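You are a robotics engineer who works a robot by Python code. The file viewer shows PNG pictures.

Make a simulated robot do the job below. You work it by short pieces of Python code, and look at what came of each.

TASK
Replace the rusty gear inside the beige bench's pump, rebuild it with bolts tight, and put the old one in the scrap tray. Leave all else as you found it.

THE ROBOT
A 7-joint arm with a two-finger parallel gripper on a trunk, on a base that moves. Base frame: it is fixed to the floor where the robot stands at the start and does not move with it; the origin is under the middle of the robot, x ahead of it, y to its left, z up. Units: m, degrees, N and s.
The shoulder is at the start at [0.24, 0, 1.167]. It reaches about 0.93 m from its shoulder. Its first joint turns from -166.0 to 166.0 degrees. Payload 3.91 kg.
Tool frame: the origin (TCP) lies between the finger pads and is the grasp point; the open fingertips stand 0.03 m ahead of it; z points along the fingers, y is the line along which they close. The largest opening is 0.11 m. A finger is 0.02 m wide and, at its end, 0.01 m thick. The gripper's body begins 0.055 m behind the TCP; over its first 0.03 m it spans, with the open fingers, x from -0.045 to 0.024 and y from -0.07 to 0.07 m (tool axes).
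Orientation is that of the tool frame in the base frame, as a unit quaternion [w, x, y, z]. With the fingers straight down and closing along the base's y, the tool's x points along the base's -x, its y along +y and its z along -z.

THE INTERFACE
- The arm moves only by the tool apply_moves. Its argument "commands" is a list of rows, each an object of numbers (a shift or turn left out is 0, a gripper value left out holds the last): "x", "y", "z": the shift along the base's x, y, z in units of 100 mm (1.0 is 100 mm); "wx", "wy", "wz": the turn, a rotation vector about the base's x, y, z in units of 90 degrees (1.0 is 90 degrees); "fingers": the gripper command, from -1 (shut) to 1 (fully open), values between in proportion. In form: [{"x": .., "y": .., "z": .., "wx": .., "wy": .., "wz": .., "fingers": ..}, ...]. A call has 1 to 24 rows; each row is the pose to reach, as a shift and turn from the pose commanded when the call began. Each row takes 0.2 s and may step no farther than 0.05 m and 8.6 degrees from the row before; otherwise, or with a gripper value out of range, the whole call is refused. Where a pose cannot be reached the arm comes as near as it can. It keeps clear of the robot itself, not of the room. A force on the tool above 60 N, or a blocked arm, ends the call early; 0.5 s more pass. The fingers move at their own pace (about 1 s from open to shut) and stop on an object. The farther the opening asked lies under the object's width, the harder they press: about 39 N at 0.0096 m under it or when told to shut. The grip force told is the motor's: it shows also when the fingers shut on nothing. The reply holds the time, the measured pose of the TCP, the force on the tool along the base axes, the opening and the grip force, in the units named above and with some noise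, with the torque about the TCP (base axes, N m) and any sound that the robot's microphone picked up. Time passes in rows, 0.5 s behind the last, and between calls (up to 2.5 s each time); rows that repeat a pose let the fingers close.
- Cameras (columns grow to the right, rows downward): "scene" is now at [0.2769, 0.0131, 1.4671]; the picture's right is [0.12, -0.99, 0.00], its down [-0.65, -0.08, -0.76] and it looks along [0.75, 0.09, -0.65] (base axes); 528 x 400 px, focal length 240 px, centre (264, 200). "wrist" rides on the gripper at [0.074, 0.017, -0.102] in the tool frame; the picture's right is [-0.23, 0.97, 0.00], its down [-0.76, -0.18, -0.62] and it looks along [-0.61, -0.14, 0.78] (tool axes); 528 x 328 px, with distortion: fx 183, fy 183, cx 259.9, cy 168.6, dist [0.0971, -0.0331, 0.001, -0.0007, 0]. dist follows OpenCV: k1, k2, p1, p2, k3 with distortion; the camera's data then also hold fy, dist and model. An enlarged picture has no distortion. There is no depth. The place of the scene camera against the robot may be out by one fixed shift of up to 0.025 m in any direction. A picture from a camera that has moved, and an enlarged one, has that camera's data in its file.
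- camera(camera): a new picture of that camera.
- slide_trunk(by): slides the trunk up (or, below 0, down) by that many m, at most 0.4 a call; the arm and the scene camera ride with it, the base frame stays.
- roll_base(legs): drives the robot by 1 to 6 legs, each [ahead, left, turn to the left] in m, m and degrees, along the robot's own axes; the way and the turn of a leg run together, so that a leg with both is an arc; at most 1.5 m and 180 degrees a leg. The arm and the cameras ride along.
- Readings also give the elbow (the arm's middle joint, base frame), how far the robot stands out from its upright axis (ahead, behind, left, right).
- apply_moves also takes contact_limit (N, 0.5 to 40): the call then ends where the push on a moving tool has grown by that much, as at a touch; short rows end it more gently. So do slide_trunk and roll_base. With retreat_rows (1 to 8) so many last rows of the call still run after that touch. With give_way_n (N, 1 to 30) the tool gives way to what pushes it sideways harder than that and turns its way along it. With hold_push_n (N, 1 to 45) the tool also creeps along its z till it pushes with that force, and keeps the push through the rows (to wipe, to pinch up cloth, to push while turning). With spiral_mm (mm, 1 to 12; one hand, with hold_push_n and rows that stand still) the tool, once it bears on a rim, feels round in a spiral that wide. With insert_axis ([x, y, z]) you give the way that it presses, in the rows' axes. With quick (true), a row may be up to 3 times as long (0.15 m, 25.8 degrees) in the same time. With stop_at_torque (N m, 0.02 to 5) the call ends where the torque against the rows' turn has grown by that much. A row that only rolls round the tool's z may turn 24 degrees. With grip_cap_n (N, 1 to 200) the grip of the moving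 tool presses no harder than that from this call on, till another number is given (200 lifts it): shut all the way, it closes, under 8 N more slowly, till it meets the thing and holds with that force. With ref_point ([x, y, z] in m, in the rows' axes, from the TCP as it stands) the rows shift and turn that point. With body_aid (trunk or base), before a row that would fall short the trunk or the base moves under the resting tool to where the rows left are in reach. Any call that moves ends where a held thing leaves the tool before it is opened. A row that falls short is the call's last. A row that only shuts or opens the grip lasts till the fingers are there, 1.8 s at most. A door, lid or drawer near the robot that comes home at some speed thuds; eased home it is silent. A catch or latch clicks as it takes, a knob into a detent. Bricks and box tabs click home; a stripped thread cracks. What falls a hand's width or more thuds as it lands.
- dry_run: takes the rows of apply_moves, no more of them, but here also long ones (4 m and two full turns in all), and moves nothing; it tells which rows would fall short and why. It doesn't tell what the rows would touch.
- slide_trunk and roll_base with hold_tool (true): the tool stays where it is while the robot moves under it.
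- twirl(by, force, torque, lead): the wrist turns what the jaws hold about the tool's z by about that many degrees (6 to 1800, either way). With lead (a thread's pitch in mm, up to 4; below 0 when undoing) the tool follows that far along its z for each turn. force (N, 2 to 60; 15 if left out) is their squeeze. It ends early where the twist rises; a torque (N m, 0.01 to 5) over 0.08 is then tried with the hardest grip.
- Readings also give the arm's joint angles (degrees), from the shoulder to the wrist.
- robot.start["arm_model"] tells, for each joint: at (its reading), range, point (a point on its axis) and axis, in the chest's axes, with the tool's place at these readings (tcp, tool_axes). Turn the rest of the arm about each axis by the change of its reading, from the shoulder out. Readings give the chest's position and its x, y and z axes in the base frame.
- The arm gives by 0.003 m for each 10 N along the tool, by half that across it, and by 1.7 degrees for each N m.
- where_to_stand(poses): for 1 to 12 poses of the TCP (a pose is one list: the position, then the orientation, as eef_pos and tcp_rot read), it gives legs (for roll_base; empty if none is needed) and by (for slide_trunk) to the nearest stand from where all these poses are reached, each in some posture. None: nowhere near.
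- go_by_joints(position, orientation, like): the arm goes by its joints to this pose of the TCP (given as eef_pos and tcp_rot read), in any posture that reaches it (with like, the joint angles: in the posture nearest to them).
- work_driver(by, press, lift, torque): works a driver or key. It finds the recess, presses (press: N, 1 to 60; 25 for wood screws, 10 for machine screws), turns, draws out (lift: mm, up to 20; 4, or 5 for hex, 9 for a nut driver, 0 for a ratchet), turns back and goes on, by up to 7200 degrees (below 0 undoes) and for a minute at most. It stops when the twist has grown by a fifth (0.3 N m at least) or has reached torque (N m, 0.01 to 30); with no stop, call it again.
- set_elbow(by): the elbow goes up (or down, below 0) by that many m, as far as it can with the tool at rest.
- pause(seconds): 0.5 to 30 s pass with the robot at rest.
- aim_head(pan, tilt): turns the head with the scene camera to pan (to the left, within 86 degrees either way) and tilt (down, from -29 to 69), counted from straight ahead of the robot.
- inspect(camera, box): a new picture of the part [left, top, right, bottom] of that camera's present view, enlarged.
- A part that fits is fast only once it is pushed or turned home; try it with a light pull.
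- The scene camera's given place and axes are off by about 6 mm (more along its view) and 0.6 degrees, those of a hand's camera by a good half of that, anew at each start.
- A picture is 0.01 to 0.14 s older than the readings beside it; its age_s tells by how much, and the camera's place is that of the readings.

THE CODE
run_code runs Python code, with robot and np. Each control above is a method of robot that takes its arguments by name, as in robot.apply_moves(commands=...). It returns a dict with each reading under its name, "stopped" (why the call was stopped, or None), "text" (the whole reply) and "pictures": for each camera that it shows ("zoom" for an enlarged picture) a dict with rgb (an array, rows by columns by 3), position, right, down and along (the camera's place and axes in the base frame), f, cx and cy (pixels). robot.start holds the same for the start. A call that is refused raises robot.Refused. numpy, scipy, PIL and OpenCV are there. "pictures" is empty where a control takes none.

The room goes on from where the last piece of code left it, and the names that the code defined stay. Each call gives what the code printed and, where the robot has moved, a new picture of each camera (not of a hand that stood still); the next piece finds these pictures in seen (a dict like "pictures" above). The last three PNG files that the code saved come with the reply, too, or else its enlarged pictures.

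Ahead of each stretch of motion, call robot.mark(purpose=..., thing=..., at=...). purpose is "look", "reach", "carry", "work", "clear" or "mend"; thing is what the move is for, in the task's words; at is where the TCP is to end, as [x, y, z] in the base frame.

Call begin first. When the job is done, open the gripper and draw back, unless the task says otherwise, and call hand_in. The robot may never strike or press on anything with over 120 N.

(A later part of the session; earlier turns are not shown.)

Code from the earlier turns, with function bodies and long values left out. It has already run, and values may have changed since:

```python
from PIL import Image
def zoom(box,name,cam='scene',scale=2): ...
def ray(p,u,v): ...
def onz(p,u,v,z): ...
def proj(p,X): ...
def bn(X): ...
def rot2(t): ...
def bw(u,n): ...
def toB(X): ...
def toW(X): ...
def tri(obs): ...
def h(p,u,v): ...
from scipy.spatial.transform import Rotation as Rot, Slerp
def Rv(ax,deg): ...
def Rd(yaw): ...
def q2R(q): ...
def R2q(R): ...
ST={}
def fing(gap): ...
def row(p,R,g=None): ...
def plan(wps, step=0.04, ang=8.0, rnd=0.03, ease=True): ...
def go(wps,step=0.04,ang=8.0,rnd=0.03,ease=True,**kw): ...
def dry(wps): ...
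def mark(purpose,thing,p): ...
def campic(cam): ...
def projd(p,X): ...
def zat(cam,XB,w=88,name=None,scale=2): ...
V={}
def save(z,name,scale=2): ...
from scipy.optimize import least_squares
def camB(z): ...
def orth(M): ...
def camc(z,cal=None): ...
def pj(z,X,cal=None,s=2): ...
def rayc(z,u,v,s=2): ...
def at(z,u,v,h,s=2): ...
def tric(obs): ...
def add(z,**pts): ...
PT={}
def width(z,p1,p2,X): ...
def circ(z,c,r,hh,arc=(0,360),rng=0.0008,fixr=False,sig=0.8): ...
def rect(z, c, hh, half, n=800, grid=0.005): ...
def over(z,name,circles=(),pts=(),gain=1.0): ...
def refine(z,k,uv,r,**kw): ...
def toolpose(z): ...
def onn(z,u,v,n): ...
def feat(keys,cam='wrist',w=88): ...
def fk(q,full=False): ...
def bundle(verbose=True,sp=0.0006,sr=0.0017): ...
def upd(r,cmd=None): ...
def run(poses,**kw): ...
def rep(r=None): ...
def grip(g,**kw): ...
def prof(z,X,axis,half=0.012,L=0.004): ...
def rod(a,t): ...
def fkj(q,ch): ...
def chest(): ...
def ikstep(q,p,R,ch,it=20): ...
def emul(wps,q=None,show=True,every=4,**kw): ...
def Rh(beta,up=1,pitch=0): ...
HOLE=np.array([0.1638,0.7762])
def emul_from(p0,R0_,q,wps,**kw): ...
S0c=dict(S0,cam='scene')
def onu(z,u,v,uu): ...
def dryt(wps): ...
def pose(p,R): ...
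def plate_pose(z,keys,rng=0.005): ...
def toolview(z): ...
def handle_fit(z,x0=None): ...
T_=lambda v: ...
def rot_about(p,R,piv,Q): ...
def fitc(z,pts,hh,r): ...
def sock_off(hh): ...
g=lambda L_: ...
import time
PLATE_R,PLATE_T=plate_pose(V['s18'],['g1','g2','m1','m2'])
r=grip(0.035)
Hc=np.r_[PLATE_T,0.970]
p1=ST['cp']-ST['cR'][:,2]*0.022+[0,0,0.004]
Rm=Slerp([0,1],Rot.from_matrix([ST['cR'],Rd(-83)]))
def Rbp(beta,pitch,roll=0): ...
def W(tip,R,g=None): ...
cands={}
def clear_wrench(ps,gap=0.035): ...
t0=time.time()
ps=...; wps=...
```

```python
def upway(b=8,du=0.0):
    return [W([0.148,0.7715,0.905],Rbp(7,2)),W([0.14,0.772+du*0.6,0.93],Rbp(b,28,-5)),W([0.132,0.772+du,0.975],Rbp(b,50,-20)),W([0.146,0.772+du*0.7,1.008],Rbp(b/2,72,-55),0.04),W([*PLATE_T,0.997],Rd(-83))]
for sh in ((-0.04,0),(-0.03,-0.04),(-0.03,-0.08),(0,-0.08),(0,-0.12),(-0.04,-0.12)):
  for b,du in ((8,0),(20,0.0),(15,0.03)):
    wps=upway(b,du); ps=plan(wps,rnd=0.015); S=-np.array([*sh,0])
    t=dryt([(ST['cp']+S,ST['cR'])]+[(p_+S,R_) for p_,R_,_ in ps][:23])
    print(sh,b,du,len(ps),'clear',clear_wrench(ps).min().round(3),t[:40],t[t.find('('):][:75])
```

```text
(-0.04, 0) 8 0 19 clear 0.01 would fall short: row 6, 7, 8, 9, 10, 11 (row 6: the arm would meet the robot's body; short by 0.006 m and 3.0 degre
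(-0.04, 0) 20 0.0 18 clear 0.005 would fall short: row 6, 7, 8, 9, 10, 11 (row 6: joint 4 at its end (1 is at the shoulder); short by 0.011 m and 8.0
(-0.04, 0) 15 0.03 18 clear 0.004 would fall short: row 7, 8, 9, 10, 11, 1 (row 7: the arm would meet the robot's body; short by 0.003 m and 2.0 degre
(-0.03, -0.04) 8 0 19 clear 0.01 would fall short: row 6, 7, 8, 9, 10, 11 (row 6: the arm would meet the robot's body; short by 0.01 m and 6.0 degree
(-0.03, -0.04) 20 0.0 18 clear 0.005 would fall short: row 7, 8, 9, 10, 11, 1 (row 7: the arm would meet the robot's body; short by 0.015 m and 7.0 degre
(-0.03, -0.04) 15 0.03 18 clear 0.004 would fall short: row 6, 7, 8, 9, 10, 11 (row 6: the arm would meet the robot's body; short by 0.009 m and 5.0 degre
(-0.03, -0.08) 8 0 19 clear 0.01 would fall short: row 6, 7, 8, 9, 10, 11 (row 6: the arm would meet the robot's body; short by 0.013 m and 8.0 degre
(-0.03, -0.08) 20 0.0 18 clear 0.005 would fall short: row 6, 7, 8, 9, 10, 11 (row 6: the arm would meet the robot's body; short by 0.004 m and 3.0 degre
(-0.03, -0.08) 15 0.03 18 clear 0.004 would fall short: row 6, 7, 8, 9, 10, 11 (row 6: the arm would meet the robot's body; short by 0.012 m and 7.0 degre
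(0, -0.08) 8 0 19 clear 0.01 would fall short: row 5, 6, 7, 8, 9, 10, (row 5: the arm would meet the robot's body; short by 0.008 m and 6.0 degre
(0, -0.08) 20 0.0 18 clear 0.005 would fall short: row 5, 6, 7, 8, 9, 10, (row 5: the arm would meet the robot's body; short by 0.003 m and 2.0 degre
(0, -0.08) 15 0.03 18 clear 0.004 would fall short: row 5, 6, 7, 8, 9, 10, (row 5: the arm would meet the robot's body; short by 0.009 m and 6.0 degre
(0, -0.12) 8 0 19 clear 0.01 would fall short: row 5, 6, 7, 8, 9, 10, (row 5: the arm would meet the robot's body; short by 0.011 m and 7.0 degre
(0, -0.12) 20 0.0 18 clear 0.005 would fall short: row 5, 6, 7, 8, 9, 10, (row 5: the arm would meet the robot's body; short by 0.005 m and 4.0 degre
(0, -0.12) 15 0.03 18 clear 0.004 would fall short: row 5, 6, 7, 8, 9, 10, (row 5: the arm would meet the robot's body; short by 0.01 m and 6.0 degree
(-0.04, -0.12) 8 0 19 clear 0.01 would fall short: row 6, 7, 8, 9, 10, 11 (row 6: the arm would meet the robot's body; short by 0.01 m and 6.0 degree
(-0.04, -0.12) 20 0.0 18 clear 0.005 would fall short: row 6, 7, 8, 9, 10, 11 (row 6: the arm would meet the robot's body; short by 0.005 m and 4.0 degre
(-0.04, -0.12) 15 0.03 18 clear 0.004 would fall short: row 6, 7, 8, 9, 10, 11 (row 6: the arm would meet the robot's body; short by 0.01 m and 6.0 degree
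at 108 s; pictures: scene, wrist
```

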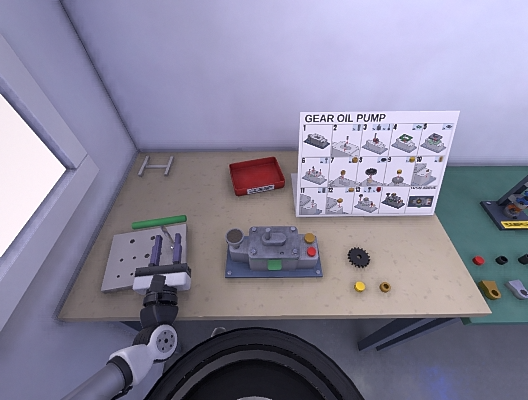

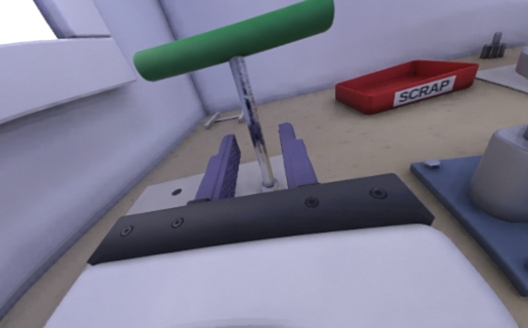

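```python
res=[]
for b in (7,15,25):
  for n1,z1 in ((0.185,0.875),(0.17,0.87),(0.2,0.875)):
    for n2,pt in ((0.172,48),(0.16,55)):
        dd=lambda n,z_,b_:[n,0.7723+(n-0.1655)*np.tan(np.radians(b_)),z_]
        wps=[W(dd(n1,z1,b),Rbp(b,22),0.05),W(dd(n2,0.865,b),Rbp(b,pt)),W(dd(0.145,0.885,b),Rbp(b,62)),W([0.137,0.775,0.99],Rbp(b/2,70,-10)),W([0.15,0.775,1.01],Rbp(0,82,-55),0.04),W([*PLATE_T,0.997],Rd(-83))]
        ps=plan(wps,rnd=0.015,ang=8.4,ease=False); t=dryt(ps[:24]); cands[(b,n1,n2)]=wps
        print(b,n1,n2,len(ps),'clear',clear_wrench(ps,0.05).min().round(3),t[:40],t[t.find('('):][:75])
```

```text
7 0.185 0.172 21 clear 0.006 would fall short: row 6, 8 (row 6: the a (row 6: the arm would meet the robot's body; short by 0.003 m and 7.0 degre
7 0.185 0.16 21 clear 0.006 would fall short: row 6, 8 (row 6: the a (row 6: the arm would meet the robot's body; short by 0.003 m and 7.0 degre
7 0.17 0.172 21 clear 0.006 would fall short: row 6, 8 (row 6: the a (row 6: the arm would meet the robot's body; short by 0.002 m and 5.0 degre
7 0.17 0.16 21 clear 0.006 would fall short: row 6, 8 (row 6: the a (row 6: the arm would meet the robot's body; short by 0.001 m and 5.0 degre
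7 0.2 0.172 21 clear 0.006 would fall short: row 6 (row 6: the arm  (row 6: the arm would meet the robot's body; short by 0.005 m and 6.0 degre
7 0.2 0.16 21 clear 0.006 would fall short: row 6, 8 (row 6: the a (row 6: the arm would meet the robot's body; short by 0.005 m and 6.0 degre
15 0.185 0.172 21 clear 0.007 would fall short: row 7 (row 7: the arm  (row 7: the arm would meet the robot's body; short by 0.007 m and 7.0 degre
15 0.185 0.16 21 clear 0.007 would fall short: row 7 (row 7: the arm  (row 7: the arm would meet the robot's body; short by 0.003 m and 7.0 degre
15 0.17 0.172 21 clear 0.007 would fall short: row 7 (row 7: the arm  (row 7: the arm would meet the robot's body; short by 0.006 m and 7.0 degre
15 0.17 0.16 21 clear 0.007 would fall short: row 7 (row 7: the arm  (row 7: the arm would meet the robot's body; short by 0.002 m and 7.0 degre
15 0.2 0.172 21 clear 0.007 would fall short: row 7 (row 7: the arm  (row 7: the arm would meet the robot's body; short by 0.009 m and 7.0 degre
15 0.2 0.16 21 clear 0.007 would fall short: row 7 (row 7: the arm  (row 7: the arm would meet the robot's body; short by 0.005 m and 7.0 degre
25 0.185 0.172 21 clear 0.001 would fall short: row 9 (row 9: the arm  (row 9: the arm would meet the robot's body; short by 0.018 m and 6.0 degre
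25 0.185 0.16 21 clear 0.001 would fall short: row 9 (row 9: the arm  (row 9: the arm would meet the robot's body; short by 0.017 m and 4.0 degre
25 0.17 0.172 21 clear 0.001 would fall short: row 9 (row 9: the arm  (row 9: the arm would meet the robot's body; short by 0.022 m and 7.0 degre
25 0.17 0.16 21 clear 0.001 would fall short: row 9 (row 9: the arm  (row 9: the arm would meet the robot's body; short by 0.025 m and 6.0 degre
25 0.2 0.172 21 clear 0.001 would fall short: row 9 (row 9: the arm  (row 9: the arm would meet the robot's body; short by 0.019 m and 6.0 degre
25 0.2 0.16 21 clear 0.001 would fall short: row 9 (row 9: the arm  (row 9: the arm would meet the robot's body; short by 0.018 m and 4.0 degre
at 108 s; pictures: scene, wrist
```

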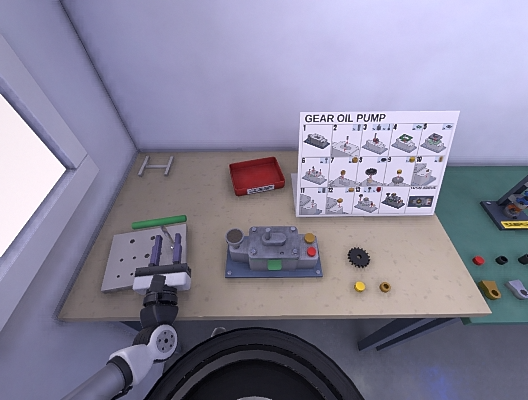

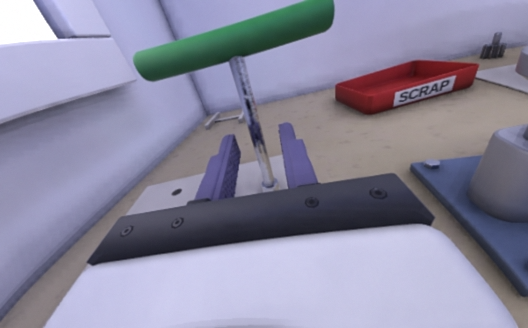

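```python
lb=at(S0c,464/1.5,1110/1.5,0); print('grey leg',lb,at(S0c,447/1.5,1123/1.5,0),at(S0c,428/1.5,851/1.5,0))
for hh in (0.68,0.72,0.76,0.8): print(hh,at(S0c,240/1.5,900/1.5,hh),at(S0c,255/1.5,603/1.5,hh),at(S0c,258/1.5,893/1.5,hh-0.03))
print('base',toB([*r['robot x, y, heading'][:2],0]))
def upway2(b,n1,n2,n3):
    dd=lambda n,z_,b_:[n,0.7723+(n-0.1655)*np.tan(np.radians(b_)),z_]
    return [W(dd(n1,0.875,b),Rbp(b,20),0.05),W(dd(n2,0.86,b),Rbp(b,45)),W(dd(n3,0.875,b),Rbp(b,60)),W([0.135,0.77,0.99],Rbp(b/2,70,-10)),W([0.15,0.775,1.012],Rbp(0,82,-55),0.04),W([*PLATE_T,0.997],Rd(-83))]
for sh in ((0,0),(-0.03,0),(-0.045,0),(-0.045,-0.06)):
  for b,n1,n2,n3 in ((12,0.17,0.165,0.145),(12,0.15,0.145,0.14),(18,0.16,0.155,0.14)):
    wps=upway2(b,n1,n2,n3); ps=plan(wps[:4],rnd=0.015,ang=4,step=0.03,ease=False); S=-np.array([*sh,0])
    t=dryt([(ST['cp']+S,ST['cR'])]+[(p_+S,R_) for p_,R_,_ in ps][:23])
    print(sh,b,n1,len(ps),'clear',clear_wrench(ps,0.05).min().round(3),t[:40],t[t.find('('):][:75])
```

```text
grey leg [-0.8073  0.4252  0.    ] [-0.8352  0.4188  0.    ] [-0.81    0.9577  0.    ]
0.68 [-0.842   0.4755  0.68  ] [-0.8532  1.032   0.68  ] [-0.8385  0.4996  0.65  ]
0.72 [-0.8228  0.4438  0.72  ] [-0.8334  0.9714  0.72  ] [-0.8202  0.4679  0.69  ]
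0.76 [-0.8035  0.4121  0.76  ] [-0.8135  0.9109  0.76  ] [-0.8018  0.4362  0.73  ]
0.8 [-0.7843  0.3804  0.8   ] [-0.7937  0.8503  0.8   ] [-0.7835  0.4045  0.77  ]
base [-0.4147  0.5372  0.    ]
(0, 0) 12 0.17 21 clear 0.006 would fall short: row 14, 19 (row 14: th (row 14: the arm would meet the robot's body; short by 0.001 m and 3.0 degr
(0, 0) 12 0.15 21 clear 0.007 would fall short: row 14 (row 14: the ar (row 14: the arm would meet the robot's body; short by 0.001 m and 3.0 degr
(0, 0) 18 0.16 21 clear 0.005 every row is in reach h
(-0.03, 0) 12 0.17 21 clear 0.006 every row is in reach h
(-0.03, 0) 12 0.15 21 clear 0.007 every row is in reach h
(-0.03, 0) 18 0.16 21 clear 0.005 would fall short: row 16 (row 16: the ar (row 16: the arm would meet the robot's body; short by 0.004 m and 3.0 degr
(-0.045, 0) 12 0.17 21 clear 0.006 would fall short: row 15 (row 15: the ar (row 15: the arm would meet the robot's body; short by 0.003 m and 4.0 degr
(-0.045, 0) 12 0.15 21 clear 0.007 every row is in reach h
(-0.045, 0) 18 0.16 21 clear 0.005 every row is in reach h
(-0.045, -0.06) 12 0.17 21 clear 0.006 would fall short: row 13 (row 13: the ar (row 13: the arm would meet the robot's body; short by 0.0 m and 3.0 degree
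(-0.045, -0.06) 12 0.15 21 clear 0.007 would fall short: row 13, 17 (row 13: th (row 13: the arm would meet the robot's body; short by 0.001 m and 3.0 degr
(-0.045, -0.06) 18 0.16 21 clear 0.005 every row is in reach h
at 108 s; pictures: scene, wrist
```

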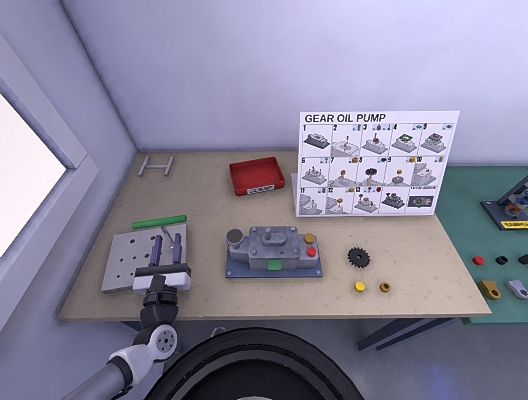

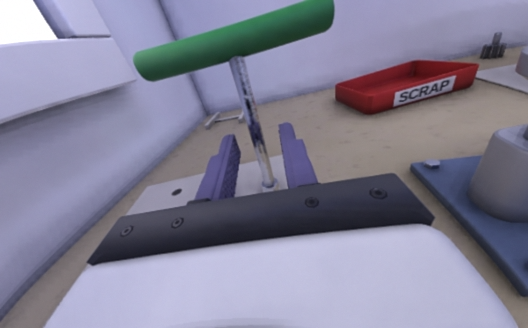

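```python
def upway3(b,n3,n4,z4):
    dd=lambda n,z_,b_:[n,0.7723+(n-0.1655)*np.tan(np.radians(b_)),z_]
    return [W(dd(0.158,0.878,b),Rbp(b,20),0.045),W(dd(0.15,0.86,b),Rbp(b,45)),W(dd(n3,0.875,b),Rbp(b,60)),W([n4,0.772,z4],Rbp(7,68,0)),W([0.145,0.775,1.012],Rbp(0,80,-45),0.04),W([*PLATE_T,0.997],Rd(-83))]
best=[]
for b in (14,16,18,20):
  for n3,n4,z4 in ((0.137,0.135,0.995),(0.134,0.13,0.995)):
    wps=upway3(b,n3,n4,z4); ps1=plan(wps[:4],rnd=0.015,ang=4.5,step=0.03,ease=False)
    s=(ST['cp'],ST['cR']); ST['cp'],ST['cR']=ps1[-1][0],ps1[-1][1]; ps2=plan(wps[4:],rnd=0.015,ease=False); ST['cp'],ST['cR']=s
    t=dryt(ps1+[(wps[4][0],wps[4][1]),(wps[5][0],wps[5][1])]); cl=clear_wrench(ps1+ps2,0.045)
    print(b,n3,len(ps1),len(ps2),'clear',cl.min().round(3),cl.argmin(),t[:40],t[t.find('('):][:75])
    if t.startswith('every'): best.append((cl.min(),ps1+ps2,b,n3))
```

```text
14 0.137 19 12 clear 0.012 17 would fall short: row 13 (row 13: the ar (row 13: the arm would meet the robot's body; short by 0.005 m and 4.0 degr
14 0.134 19 12 clear 0.013 0 would fall short: row 13 (row 13: the ar (row 13: the arm would meet the robot's body; short by 0.005 m and 4.0 degr
16 0.137 19 12 clear 0.011 17 every row is in reach h
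16 0.134 19 12 clear 0.013 0 every row is in reach h
18 0.137 19 12 clear 0.011 17 would fall short: row 14 (row 14: the ar (row 14: the arm would meet the robot's body; short by 0.006 m and 4.0 degr
18 0.134 19 12 clear 0.014 0 would fall short: row 14 (row 14: the ar (row 14: the arm would meet the robot's body; short by 0.007 m and 4.0 degr
20 0.137 20 12 clear 0.011 18 would fall short: row 11, 16 (row 11: jo (row 11: joint 4 at its end (1 is at the shoulder); short by 0.003 m and 3.
20 0.134 20 12 clear 0.013 0 would fall short: row 11, 16 (row 11: jo (row 11: joint 4 at its end (1 is at the shoulder); short by 0.003 m and 3.
at 108 s; pictures: scene, wrist
```

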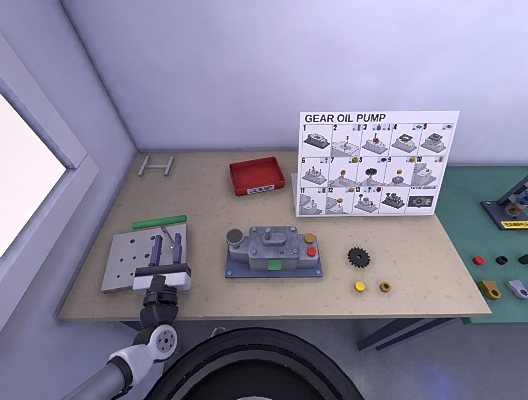

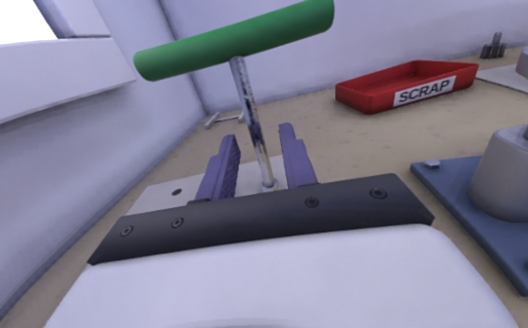

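```python
best.sort(key=lambda x:-x[0]); UP=best[0][1]
mark('reach','T-handle socket wrench',[*PLATE_T,0.975])
r=run(UP)
V['w19']=zat('wrist',Hc,330,'a.png')
V['s19']=zat('scene',Hc-[0,0,0.04],110,'b.png')
```

```text
track err mm [-0.6 -1.  -0.7] deg [ 0.15  0.11 -0.04]
   track err mm [ 0.  -0.  -0.1] deg [0.03 0.36 0.31]
t 116.1 p [0.1655 0.7723 1.0269] cp [0.1655 0.7723 1.027 ] yaw -82.7 z [-0.006  0.001 -1.   ] F [-0.3 -0.1  0.6] T [ 0.04 -0.03  0.01] gap 0.0403 0.0
   q [-95.9, 106.9, 87.5, 119.5, -106.0, -84.2, 59.4] elbow [-0.177  0.881  1.264] trunk [-0.671, 0.011]
at 116 s; pictures: scene, wrist, a.png, b.png
```

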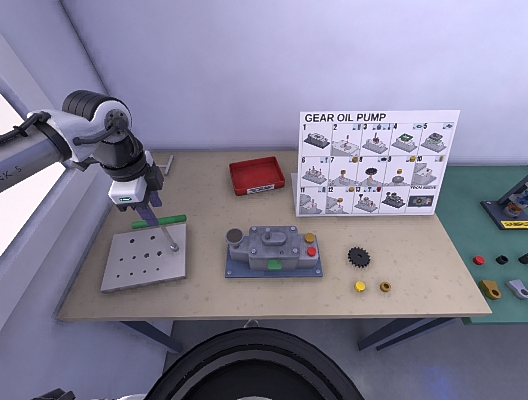

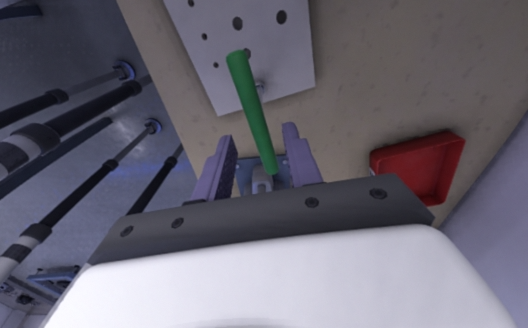

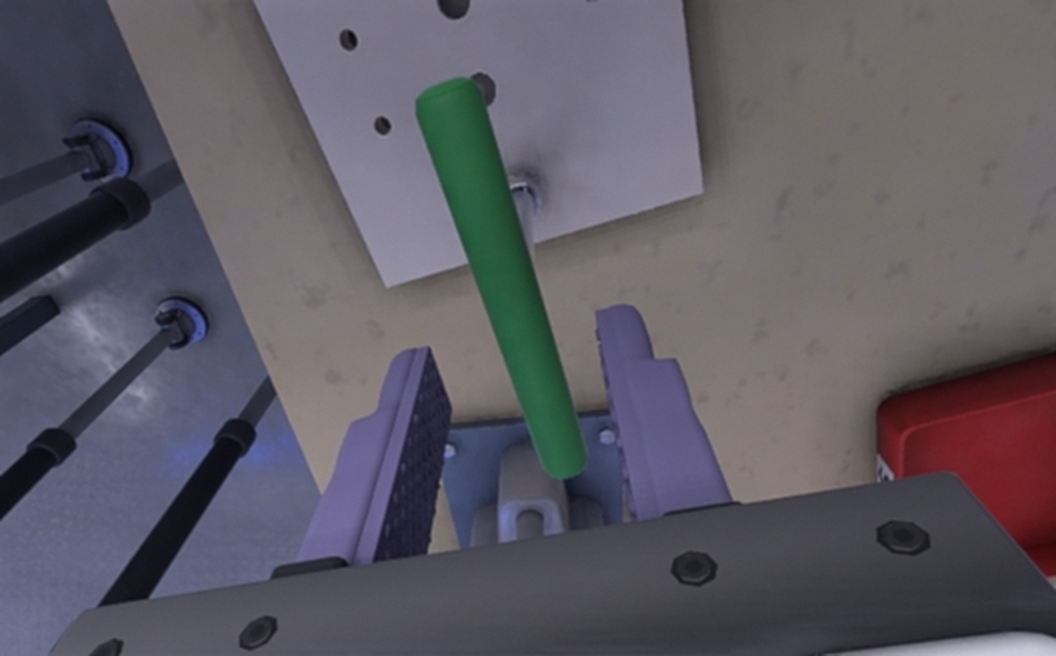

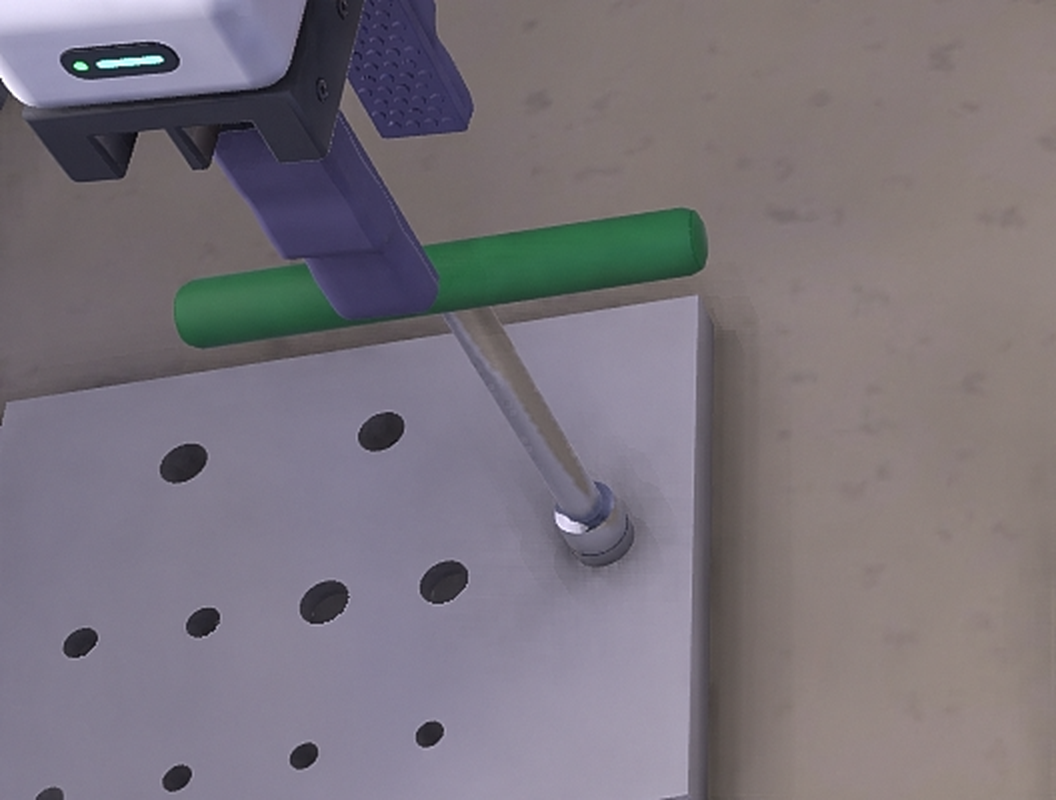

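```python
z=V['s19']; a1=at(z,181,314,0.971); a2=at(z,697,241,0.971); print('scene',a1,a2,(a1+a2)/2)
z=V['w19']; b1=at(z,458,150,0.971); b2=at(z,553,440,0.971); d=b1-b2; print('wrist',b1,b2,np.degrees(np.arctan2(-d[0],d[1])), b1+(b2-b1)*(0.7723-b1[1])/(b2[1]-b1[1]))
PLATE_R,PLATE_T=plate_pose(V['s19'],['g1','g2','m1','m2','m3','m4'])
yawH=-90+np.degrees(np.arctan2(-d[0],d[1]))
hp=np.array([0.1653,0.7722,0.971])
r=go([(hp,Rd(yawH),0.035)],step=0.025)
r=grip(0.0)
HOLD=(ST['cp'].copy(),ST['cR'].copy())
V['w20']=zat('wrist',[*PLATE_T,0.86],120,'a.png')
V['s20']=zat('scene',Hc-[0,0,0.04],110,'b.png')
```

```text
scene [0.1537 0.8313 0.971 ] [0.1748 0.7155 0.971 ] [0.1643 0.7734 0.971 ]
wrist [0.1544 0.8173 0.971 ] [0.1711 0.7275 0.971 ] 10.563892912011175 [0.1628 0.7723 0.971 ]
g1 [0.1895 0.8984] 6.39 0.03
g2 [0.2001 0.8449] 6.43 0.03
m1 [0.1341 0.9068] 4.33 0.03
m2 [0.1402 0.8757] 4.35 0.03
m3 [0.1463 0.8445] 6.42 0.05
m4 [0.1524 0.8134] 6.43 0.03
big hole [0.1655 0.7724] turn -0.4890267080463477
   track err mm [ 1.3  0.8 -0.3] deg [ 0.1   0.24 -0.24]
t 117.3 p [0.1666 0.773  0.9707] cp [0.1656 0.7724 0.9709] yaw -79.7 z [-0.004  0.002 -1.   ] F [-0.2  0.1 -0.3] T [ 0.02  0.01 -0.03] gap 0.0356 0.0
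   q [-94.7, 102.6, 93.9, 120.7, -99.0, -80.6, 54.8] elbow [-0.169  0.892  1.23 ] trunk [-0.671, 0.011]
   track err mm [ 0.9  0.6 -0.3] deg [ 0.07  0.18 -0.18]
t 118.0 p [0.1665 0.773  0.9707] cp [0.1659 0.7725 0.9709] yaw -79.7 z [-0.004  0.002 -1.   ] F [-0.3  0.3  0.4] T [ 0.02 -0.01 -0.02] gap 0.0159 39.0
   q [-94.8, 102.6, 93.9, 120.7, -99.0, -80.6, 54.8] elbow [-0.169  0.892  1.23 ] trunk [-0.671, 0.011]
   >> mean force: [0.07, 0.26, -0.16]
at 118 s; pictures: scene, wrist, a.png, b.png
```

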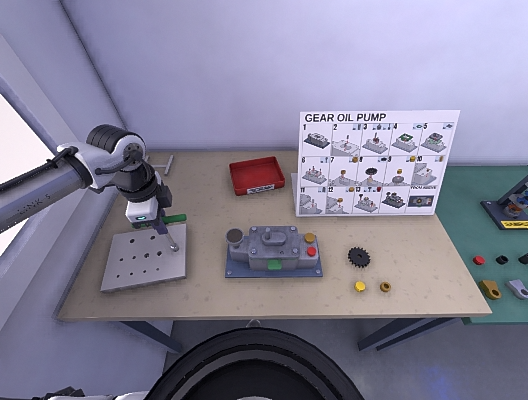

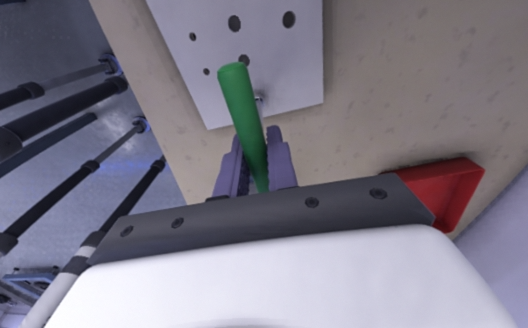

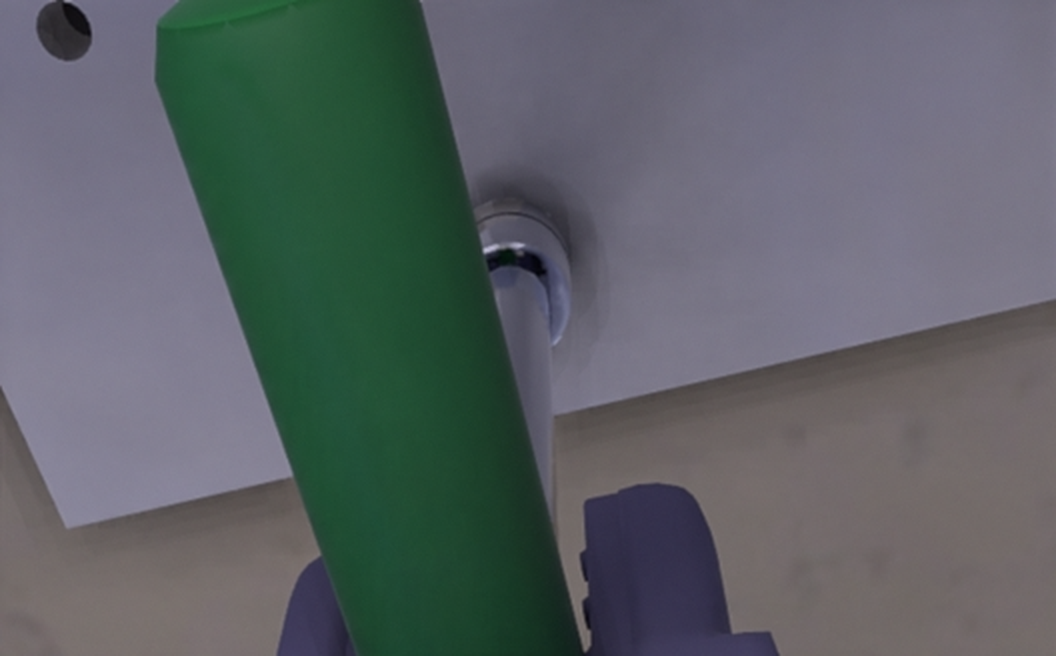

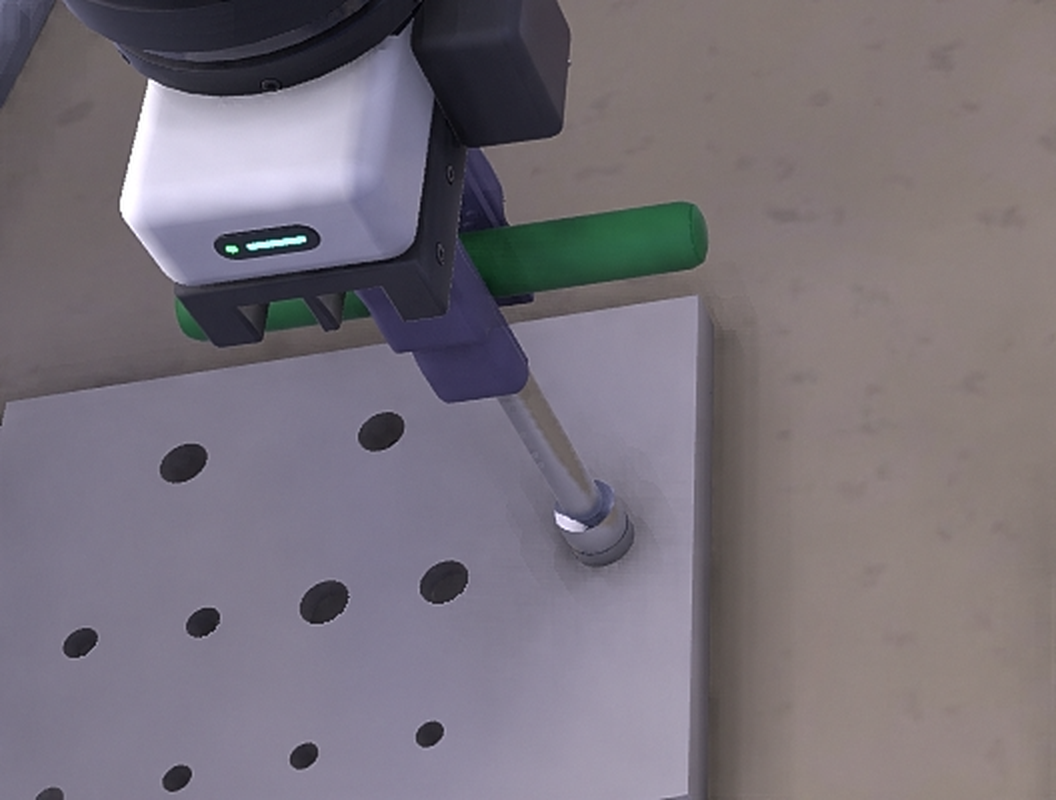

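```python
LW=0.1455
FL=PT['FL']
mark('carry','T-handle socket wrench',[FL[0],FL[1],0.917+LW])
r=go([(ST['cp']+[0,0,0.02],ST['cR'])],step=0.005,contact_limit=6)
RW_=Rd(-80)
wps=[([0.16,0.76,0.955+LW],RW_),([FL[0]-0.003,FL[1]+0.01,0.955+LW],),([FL[0],FL[1],0.93+LW],),([FL[0],FL[1],0.917+LW],)]
print(dryt(plan(wps,rnd=0.03)))
r=go(wps,rnd=0.03)
V['s21']=zat('scene',FL+[0,0,0.01],44,'a.png')
V['w21']=zat('wrist',FL+[0,0,0.01],88,'b.png')
```

```text
track err mm [-0.2 -0.3 -0.6] deg [-0.02  0.07 -0.12]
t 119.7 p [0.1656 0.7722 0.9902] cp [0.1658 0.7725 0.9907] yaw -79.7 z [-0.003  0.    -1.   ] F [-0.4  1.  -1.9] T [0.01 0.02 0.05] gap 0.0158 38.9
   q [-95.2, 104.2, 91.7, 120.6, -101.5, -81.6, 55.2] elbow [-0.173  0.889  1.241] trunk [-0.671, 0.011]
every row is in reach
   track err mm [-1.6  1.  -0. ] deg [0.03 0.19 0.39]
t 122.2 p [0.12   0.56   1.0625] cp [0.1212 0.5593 1.0625] yaw -79.6 z [-0.003  0.001 -1.   ] F [ 0.6 -0.  -1.8] T [-0.01 -0.04 -0.06] gap 0.0158 38.7
   q [-78.4, 107.8, 74.3, 138.7, -113.4, -86.7, 17.4] elbow [-0.075  0.864  1.275] trunk [-0.671, 0.011]
at 122 s; pictures: scene, wrist, a.png, b.png
```

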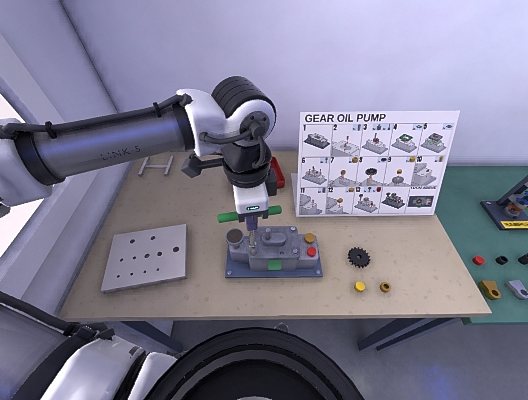

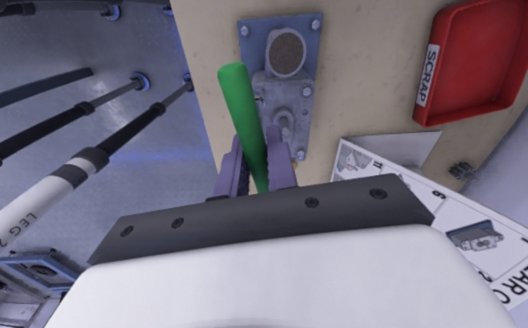

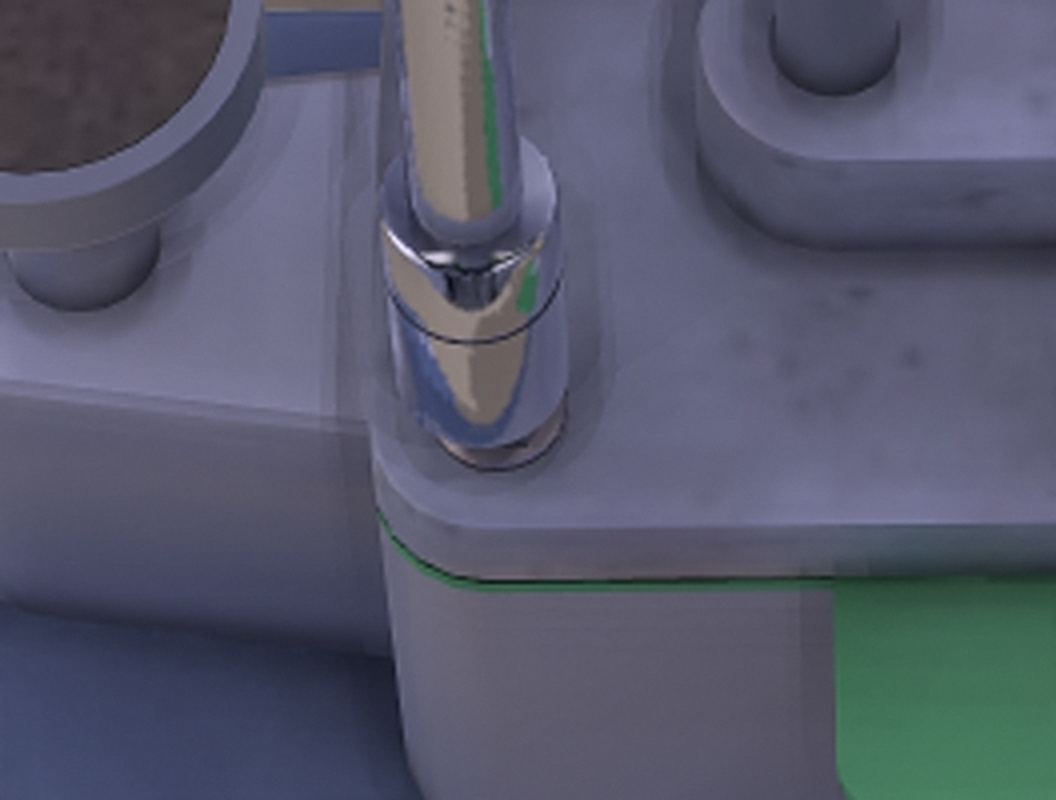

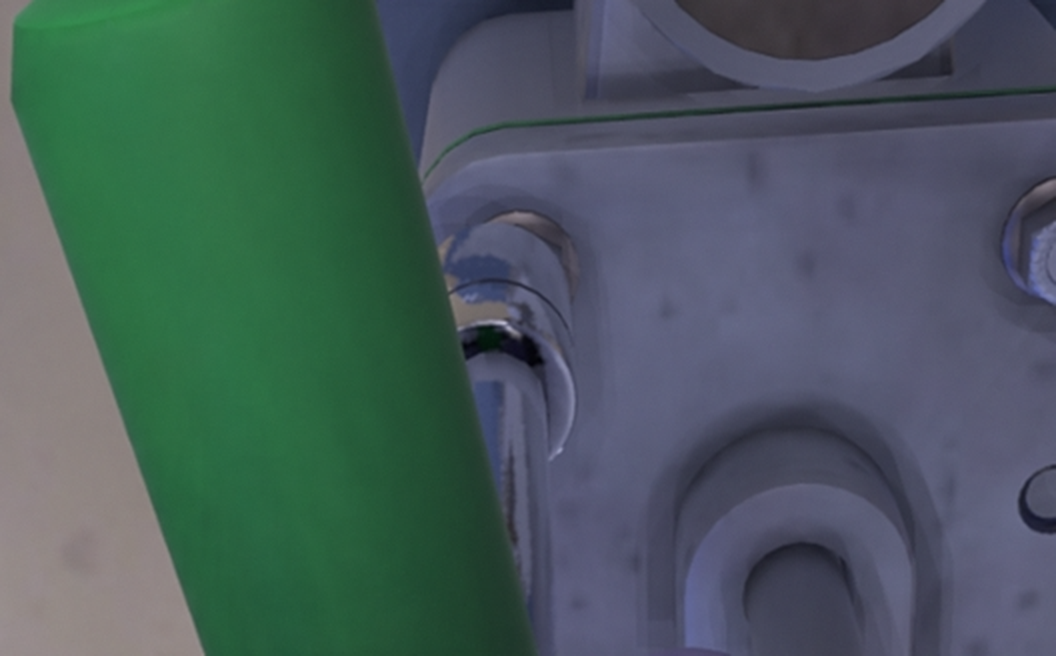

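```python
zs_,zw_=V['s21'],V['w21']
fs=circ(zs_,FL,0.0066,0.9043,arc=(130,270),rng=0.0012); fw=circ(zw_,FL,0.0066,0.9043,arc=(10,110),rng=0.0015)
print(fs,fw)
fs=fitc(zs_,[(438,443),(462,462),(495,469),(530,461),(556,440),(566,410)],0.9043,0.0066); fw=fitc(zw_,[(497,215),(520,211),(548,218),(568,238),(577,265)],0.9043,0.0066); print(fs,fw)
for hh in (0.915,0.917,0.919):
    a_=fitc(zs_,[(397,375),(415,418),(450,442),(485,447),(525,436),(556,405),(566,370)],hh,0.008); 
    P=np.array([at(zw_,u,v,hh)[:2] for u,v in [(452,245),(475,227),(500,222),(530,232),(555,255),(570,290)]]); s=least_squares(lambda x:np.linalg.norm(P-x,axis=1)-0.008,FL[:2],x_scale=0.001)
    print(hh,'scene',(a_[0]-fs[0])*1e3,'wrist',(s.x-circ(zw_,FL,0.0066,0.9043,arc=(10,110),rng=0.0015,fixr=True)[0][:2])*1e3, s.x)
over(zw_,'a.png',circles=[(np.r_[FL[:2],0.9043],0.0066),(np.r_[FL[:2],0.917],0.008)],gain=1.3)
```

```text
(array([0.1226, 0.5601, 0.9043]), np.float64(0.006567834509268733), 2.557159553128626e-05) (array([0.1212, 0.5583, 0.9043]), np.float64(0.007337480031363064), 7.390314739058739e-05)
(array([0.1224, 0.5601]), np.float64(0.0002361770578540581)) (array([0.127 , 0.5684]), np.float64(0.0023307845252401264))
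0.915 scene [-1.5959  1.1299] wrist [-2.6458  0.3824] [0.1188 0.5594]
0.917 scene [-2.6052  1.032 ] wrist [-2.6206  0.9178] [0.1189 0.5599]
0.919 scene [-3.6144  0.9341] wrist [-2.5954  1.4534] [0.1189 0.5605]
at 122 s; pictures: a.png
```

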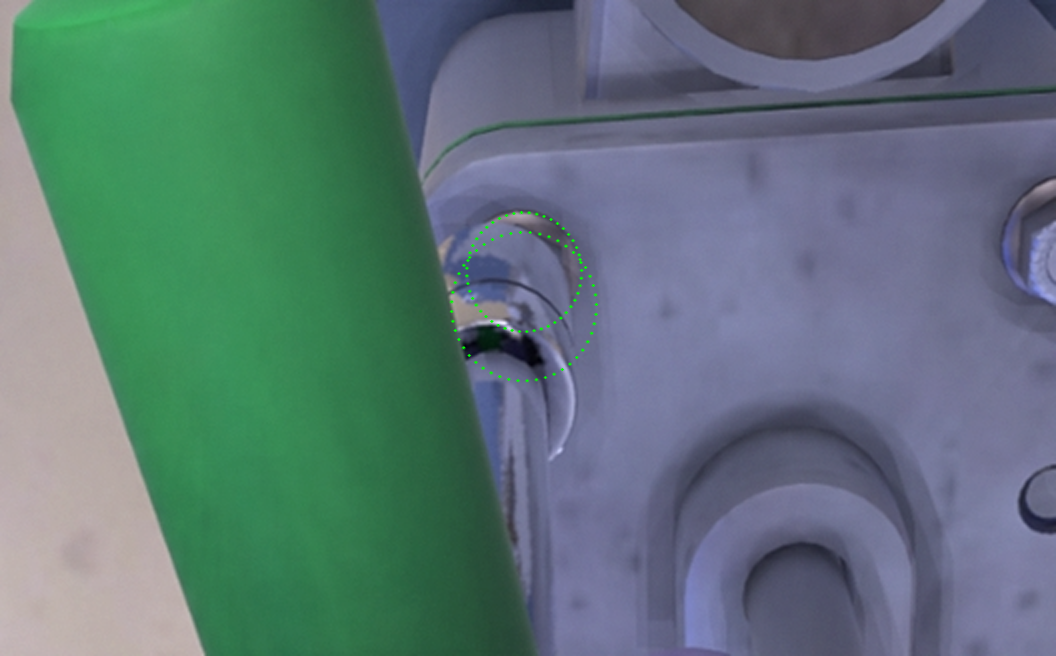

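```python
mark('work','front left cover bolt',[FL[0],FL[1],0.905+LW])
r=go([(ST['cp']+[0.0028,-0.001,-0.001],RW_)],step=0.004)
r=robot.work_driver(by=-180,press=10,lift=9,torque=4); upd(r); rep(); print(r['text'])
V['s22']=zat('scene',FL+[0,0,0.01],60,'a.png')
```

```text
track err mm [-0.7  0.1 -0.1] deg [ 0.02 -0.19  0.02]
t 123.0 p [0.1233 0.5584 1.0614] cp [0.1239 0.5583 1.0615] yaw -80.0 z [ 0.003  0.    -1.   ] F [-0.2  0.2 -2.5] T [-0.02  0.01  0.01] gap 0.0158 39.5
   q [-78.0, 107.6, 74.6, 138.6, -112.8, -86.5, 17.6] elbow [-0.071  0.862  1.277] trunk [-0.671, 0.011]
t 141.4 p [0.1222 0.5635 1.0577] cp [0.1222 0.5635 1.0577] yaw -4.4 z [ 0.043  0.001 -0.999] F [-0.6  0.7 -0.5] T [0.04 0.03 0.  ] gap 0.0158 38.7
   q [-82.3, 116.2, 76.7, 140.1, -114.7, -76.9, -54.3] elbow [-0.101  0.85   1.321] trunk [-0.671, 0.011]
   >> the upper arm leant on something, up to 76 N
   >> hardest press of base, trunk or arm so far: 73 N
   >> stops so far: 1
   >> stopped: the arm was blocked; the commanded pose is now the measured one
   >> turned: 0.0
clock: 141.4
eef_pos: [1.1896, -0.0973, 1.0579]
tcp_rot: [0.02, 0.505, 0.863, -0.009]
force: [0.2, 0.9, -0.5]
ft_torque: [0.05, -0.02, 0.0]
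finger_gap: 0.0158
finger_force: 38.7
joint angles: [-82.3, 116.2, 76.7, 140.1, -114.7, -76.9, -54.3]
elbow: [1.3032, 0.2476, 1.3212]
the upper arm leant on something, up to 76 N
trunk travel left (down, up): [-0.671, 0.011]
robot x, y, heading: [0.8687, 0.3344, -56.6]
stands out: [0.585, 0.34, 0.387, 0.34]
chest position: [0.9455, 0.22, 1.1561]
chest axes: [[0.5544, -0.8323, 0.0], [0.8323, 0.5544, 0.0], [0.0, 0.0, 1.0]]
head pan, tilt: [0.0, 50.0]
hardest press of base, trunk or arm so far: 73 N
stops so far: 1
stopped: the arm was blocked; the commanded pose is now the measured one
turned: 0.0
at 141 s; hardest press of base, trunk or arm so far: 73 N; pictures: scene, wrist, a.png
```

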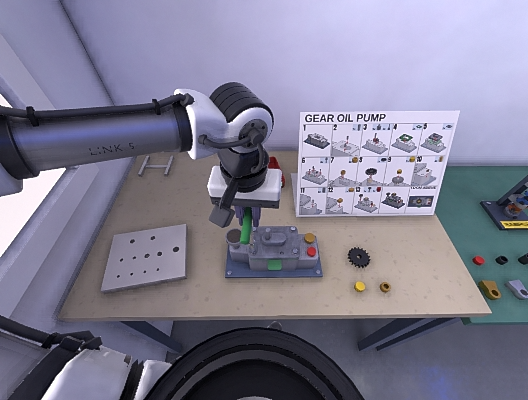

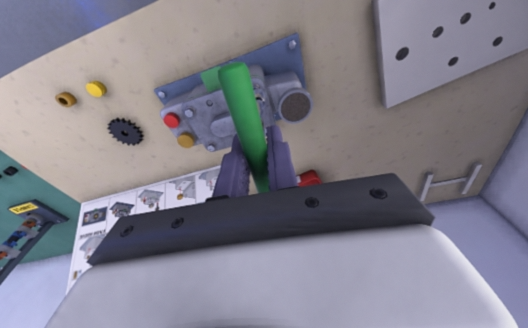

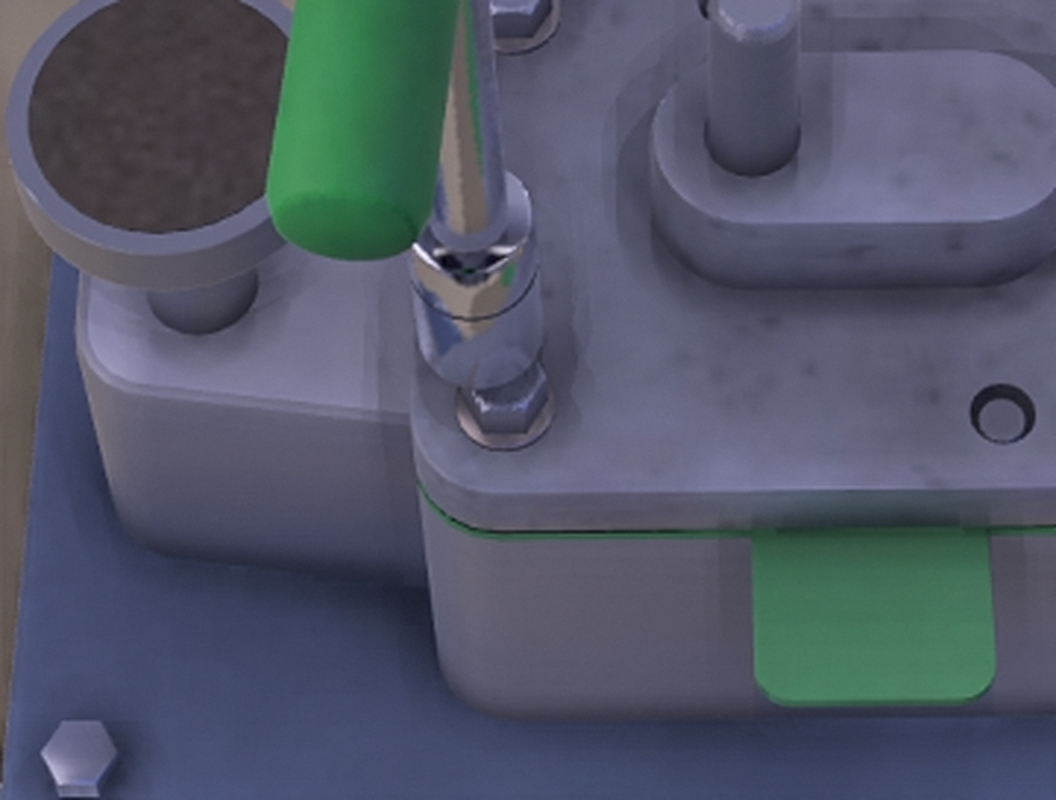

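```python
def family(p,R,q,j2s,ch=None):
    out=[]; q=np.array(q,float); ch=chest() if ch is None else ch
    for j2 in j2s:
        for _ in range(30):
            P,RR,pts,J=fkj(q,ch); e=np.r_[p-P,Rot.from_matrix(R@RR.T).as_rotvec(),np.radians(j2-q[1])]
            JJ=np.r_[J,[[0,1,0,0,0,0,0]]]; dq=np.linalg.solve(JJ.T@JJ+1e-6*np.eye(7),JJ.T@e); dq*=min(1,0.15/np.abs(dq).max()); q=q+np.degrees(dq)
            if np.linalg.norm(e)<1e-5: break
        out.append(q.copy()); print(j2,q.round(1),'elbow',pts[3].round(3))
    return out
_=family(np.array([0.122,0.559,1.062]),Rd(-5),r['joint angles'],[116,110,105,100,95,90,85,80])
_=family(np.array([0.185,0.462,1.062]),Rd(-5),r['joint angles'],[110,100,90,80])
Image.fromarray(seen['scene']['rgb']).resize((1056,800),Image.LANCZOS).save('a.png')
```

```text
116 [ -80.9  116.    77.   139.  -116.7  -78.6  -53.4] elbow [-0.091  0.846  1.323]
110 [ -79.3  110.    75.4  139.  -113.9  -84.1  -56.1] elbow [-0.08   0.858  1.29 ]
105 [ -77.8  105.    73.9  139.  -111.9  -88.9  -58.1] elbow [-0.07   0.865  1.261]
100 [ -76.2  100.    72.2  139.  -110.   -93.8  -60. ] elbow [-0.06   0.87   1.231]
95 [ -74.5   95.    70.5  139.  -108.2  -98.8  -61.7] elbow [-0.049  0.871  1.201]
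90 [ -72.7   90.    68.6  139.  -106.5 -103.9  -63.3] elbow [-0.038  0.869  1.171]
85 [ -70.6   85.    66.4  139.  -104.9 -109.1  -64.8] elbow [-0.026  0.864  1.141]
80 [ -68.3   80.    64.1  139.  -103.4 -114.4  -66.3] elbow [-0.015  0.855  1.111]
110 [ -55.8  110.    81.   127.  -111.3  -84.9  -66.9] elbow [0.042 0.794 1.286]
100 [ -53.7  100.    76.5  127.  -106.2  -94.5  -70.1] elbow [0.06  0.799 1.229]
90 [ -50.8   90.    71.5  127.  -101.4 -104.6  -72.7] elbow [0.077 0.793 1.169]
80 [ -46.9   80.    65.8  127.   -96.6 -115.2  -74.4] elbow [0.091 0.774 1.11 ]
at 141 s; hardest press of base, trunk or arm so far: 73 N; pictures: a.png
```

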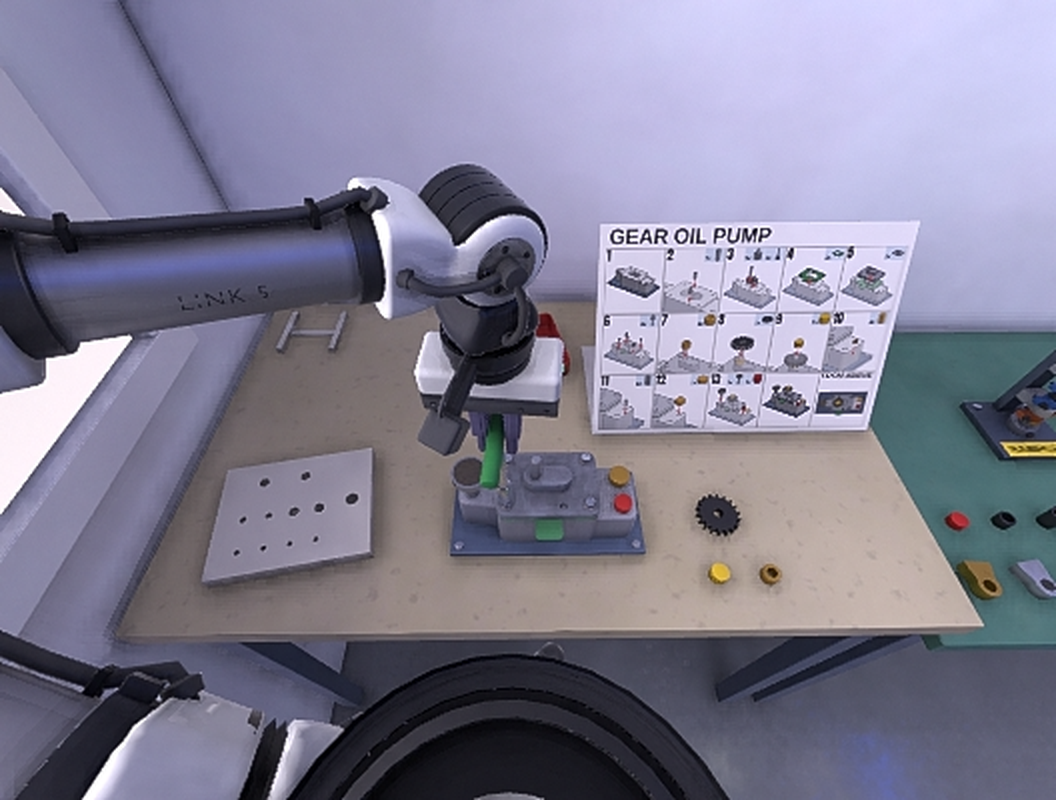

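```python
mark('mend','front left cover bolt',[FL[0],FL[1],0.916+LW])
r=robot.set_elbow(by=-0.125); upd(r); rep()
r=go([(ST['cp']+[0,0,0.006],None),([FL[0]+0.0005,FL[1],0.916+LW],Rd(-45))],step=0.005,rnd=0.002)
V['s23']=zat('scene',FL+[0,0,0.01],44,'a.png')
V['w23']=zat('wrist',FL+[0,0,0.01],88,'b.png')
```

```text
t 142.6 p [0.1225 0.5638 1.0577] cp [0.1225 0.5638 1.0577] yaw -4.3 z [ 0.042  0.001 -0.999] F [ 0.5  0.2 -1. ] T [ 0.04 -0.04 -0.04] gap 0.0158 39.0
   q [-76.5, 96.8, 70.7, 140.1, -107.0, -95.9, -61.4] elbow [-0.061  0.872  1.207] trunk [-0.671, 0.011]
   >> the upper arm leant on something, up to 30 N
   >> hardest press of base, trunk or arm so far: 73 N
   >> stops so far: 1
   track err mm [0.2 1.1 0.4] deg [-0.27  0.    0.04]
t 144.5 p [0.1223 0.56   1.0619] cp [0.1222 0.5593 1.0616] yaw -45.0 z [-0.    -0.005 -1.   ] F [ 0.1  0.7 -1.7] T [0.   0.   0.04] gap 0.0158 39.2
   q [-74.4, 95.0, 70.0, 138.6, -108.5, -98.9, -21.7] elbow [-0.05   0.873  1.199] trunk [-0.671, 0.011]
   >> hardest press of base, trunk or arm so far: 73 N
   >> stops so far: 1
at 145 s; hardest press of base, trunk or arm so far: 73 N; pictures: scene, wrist, a.png, b.png
```

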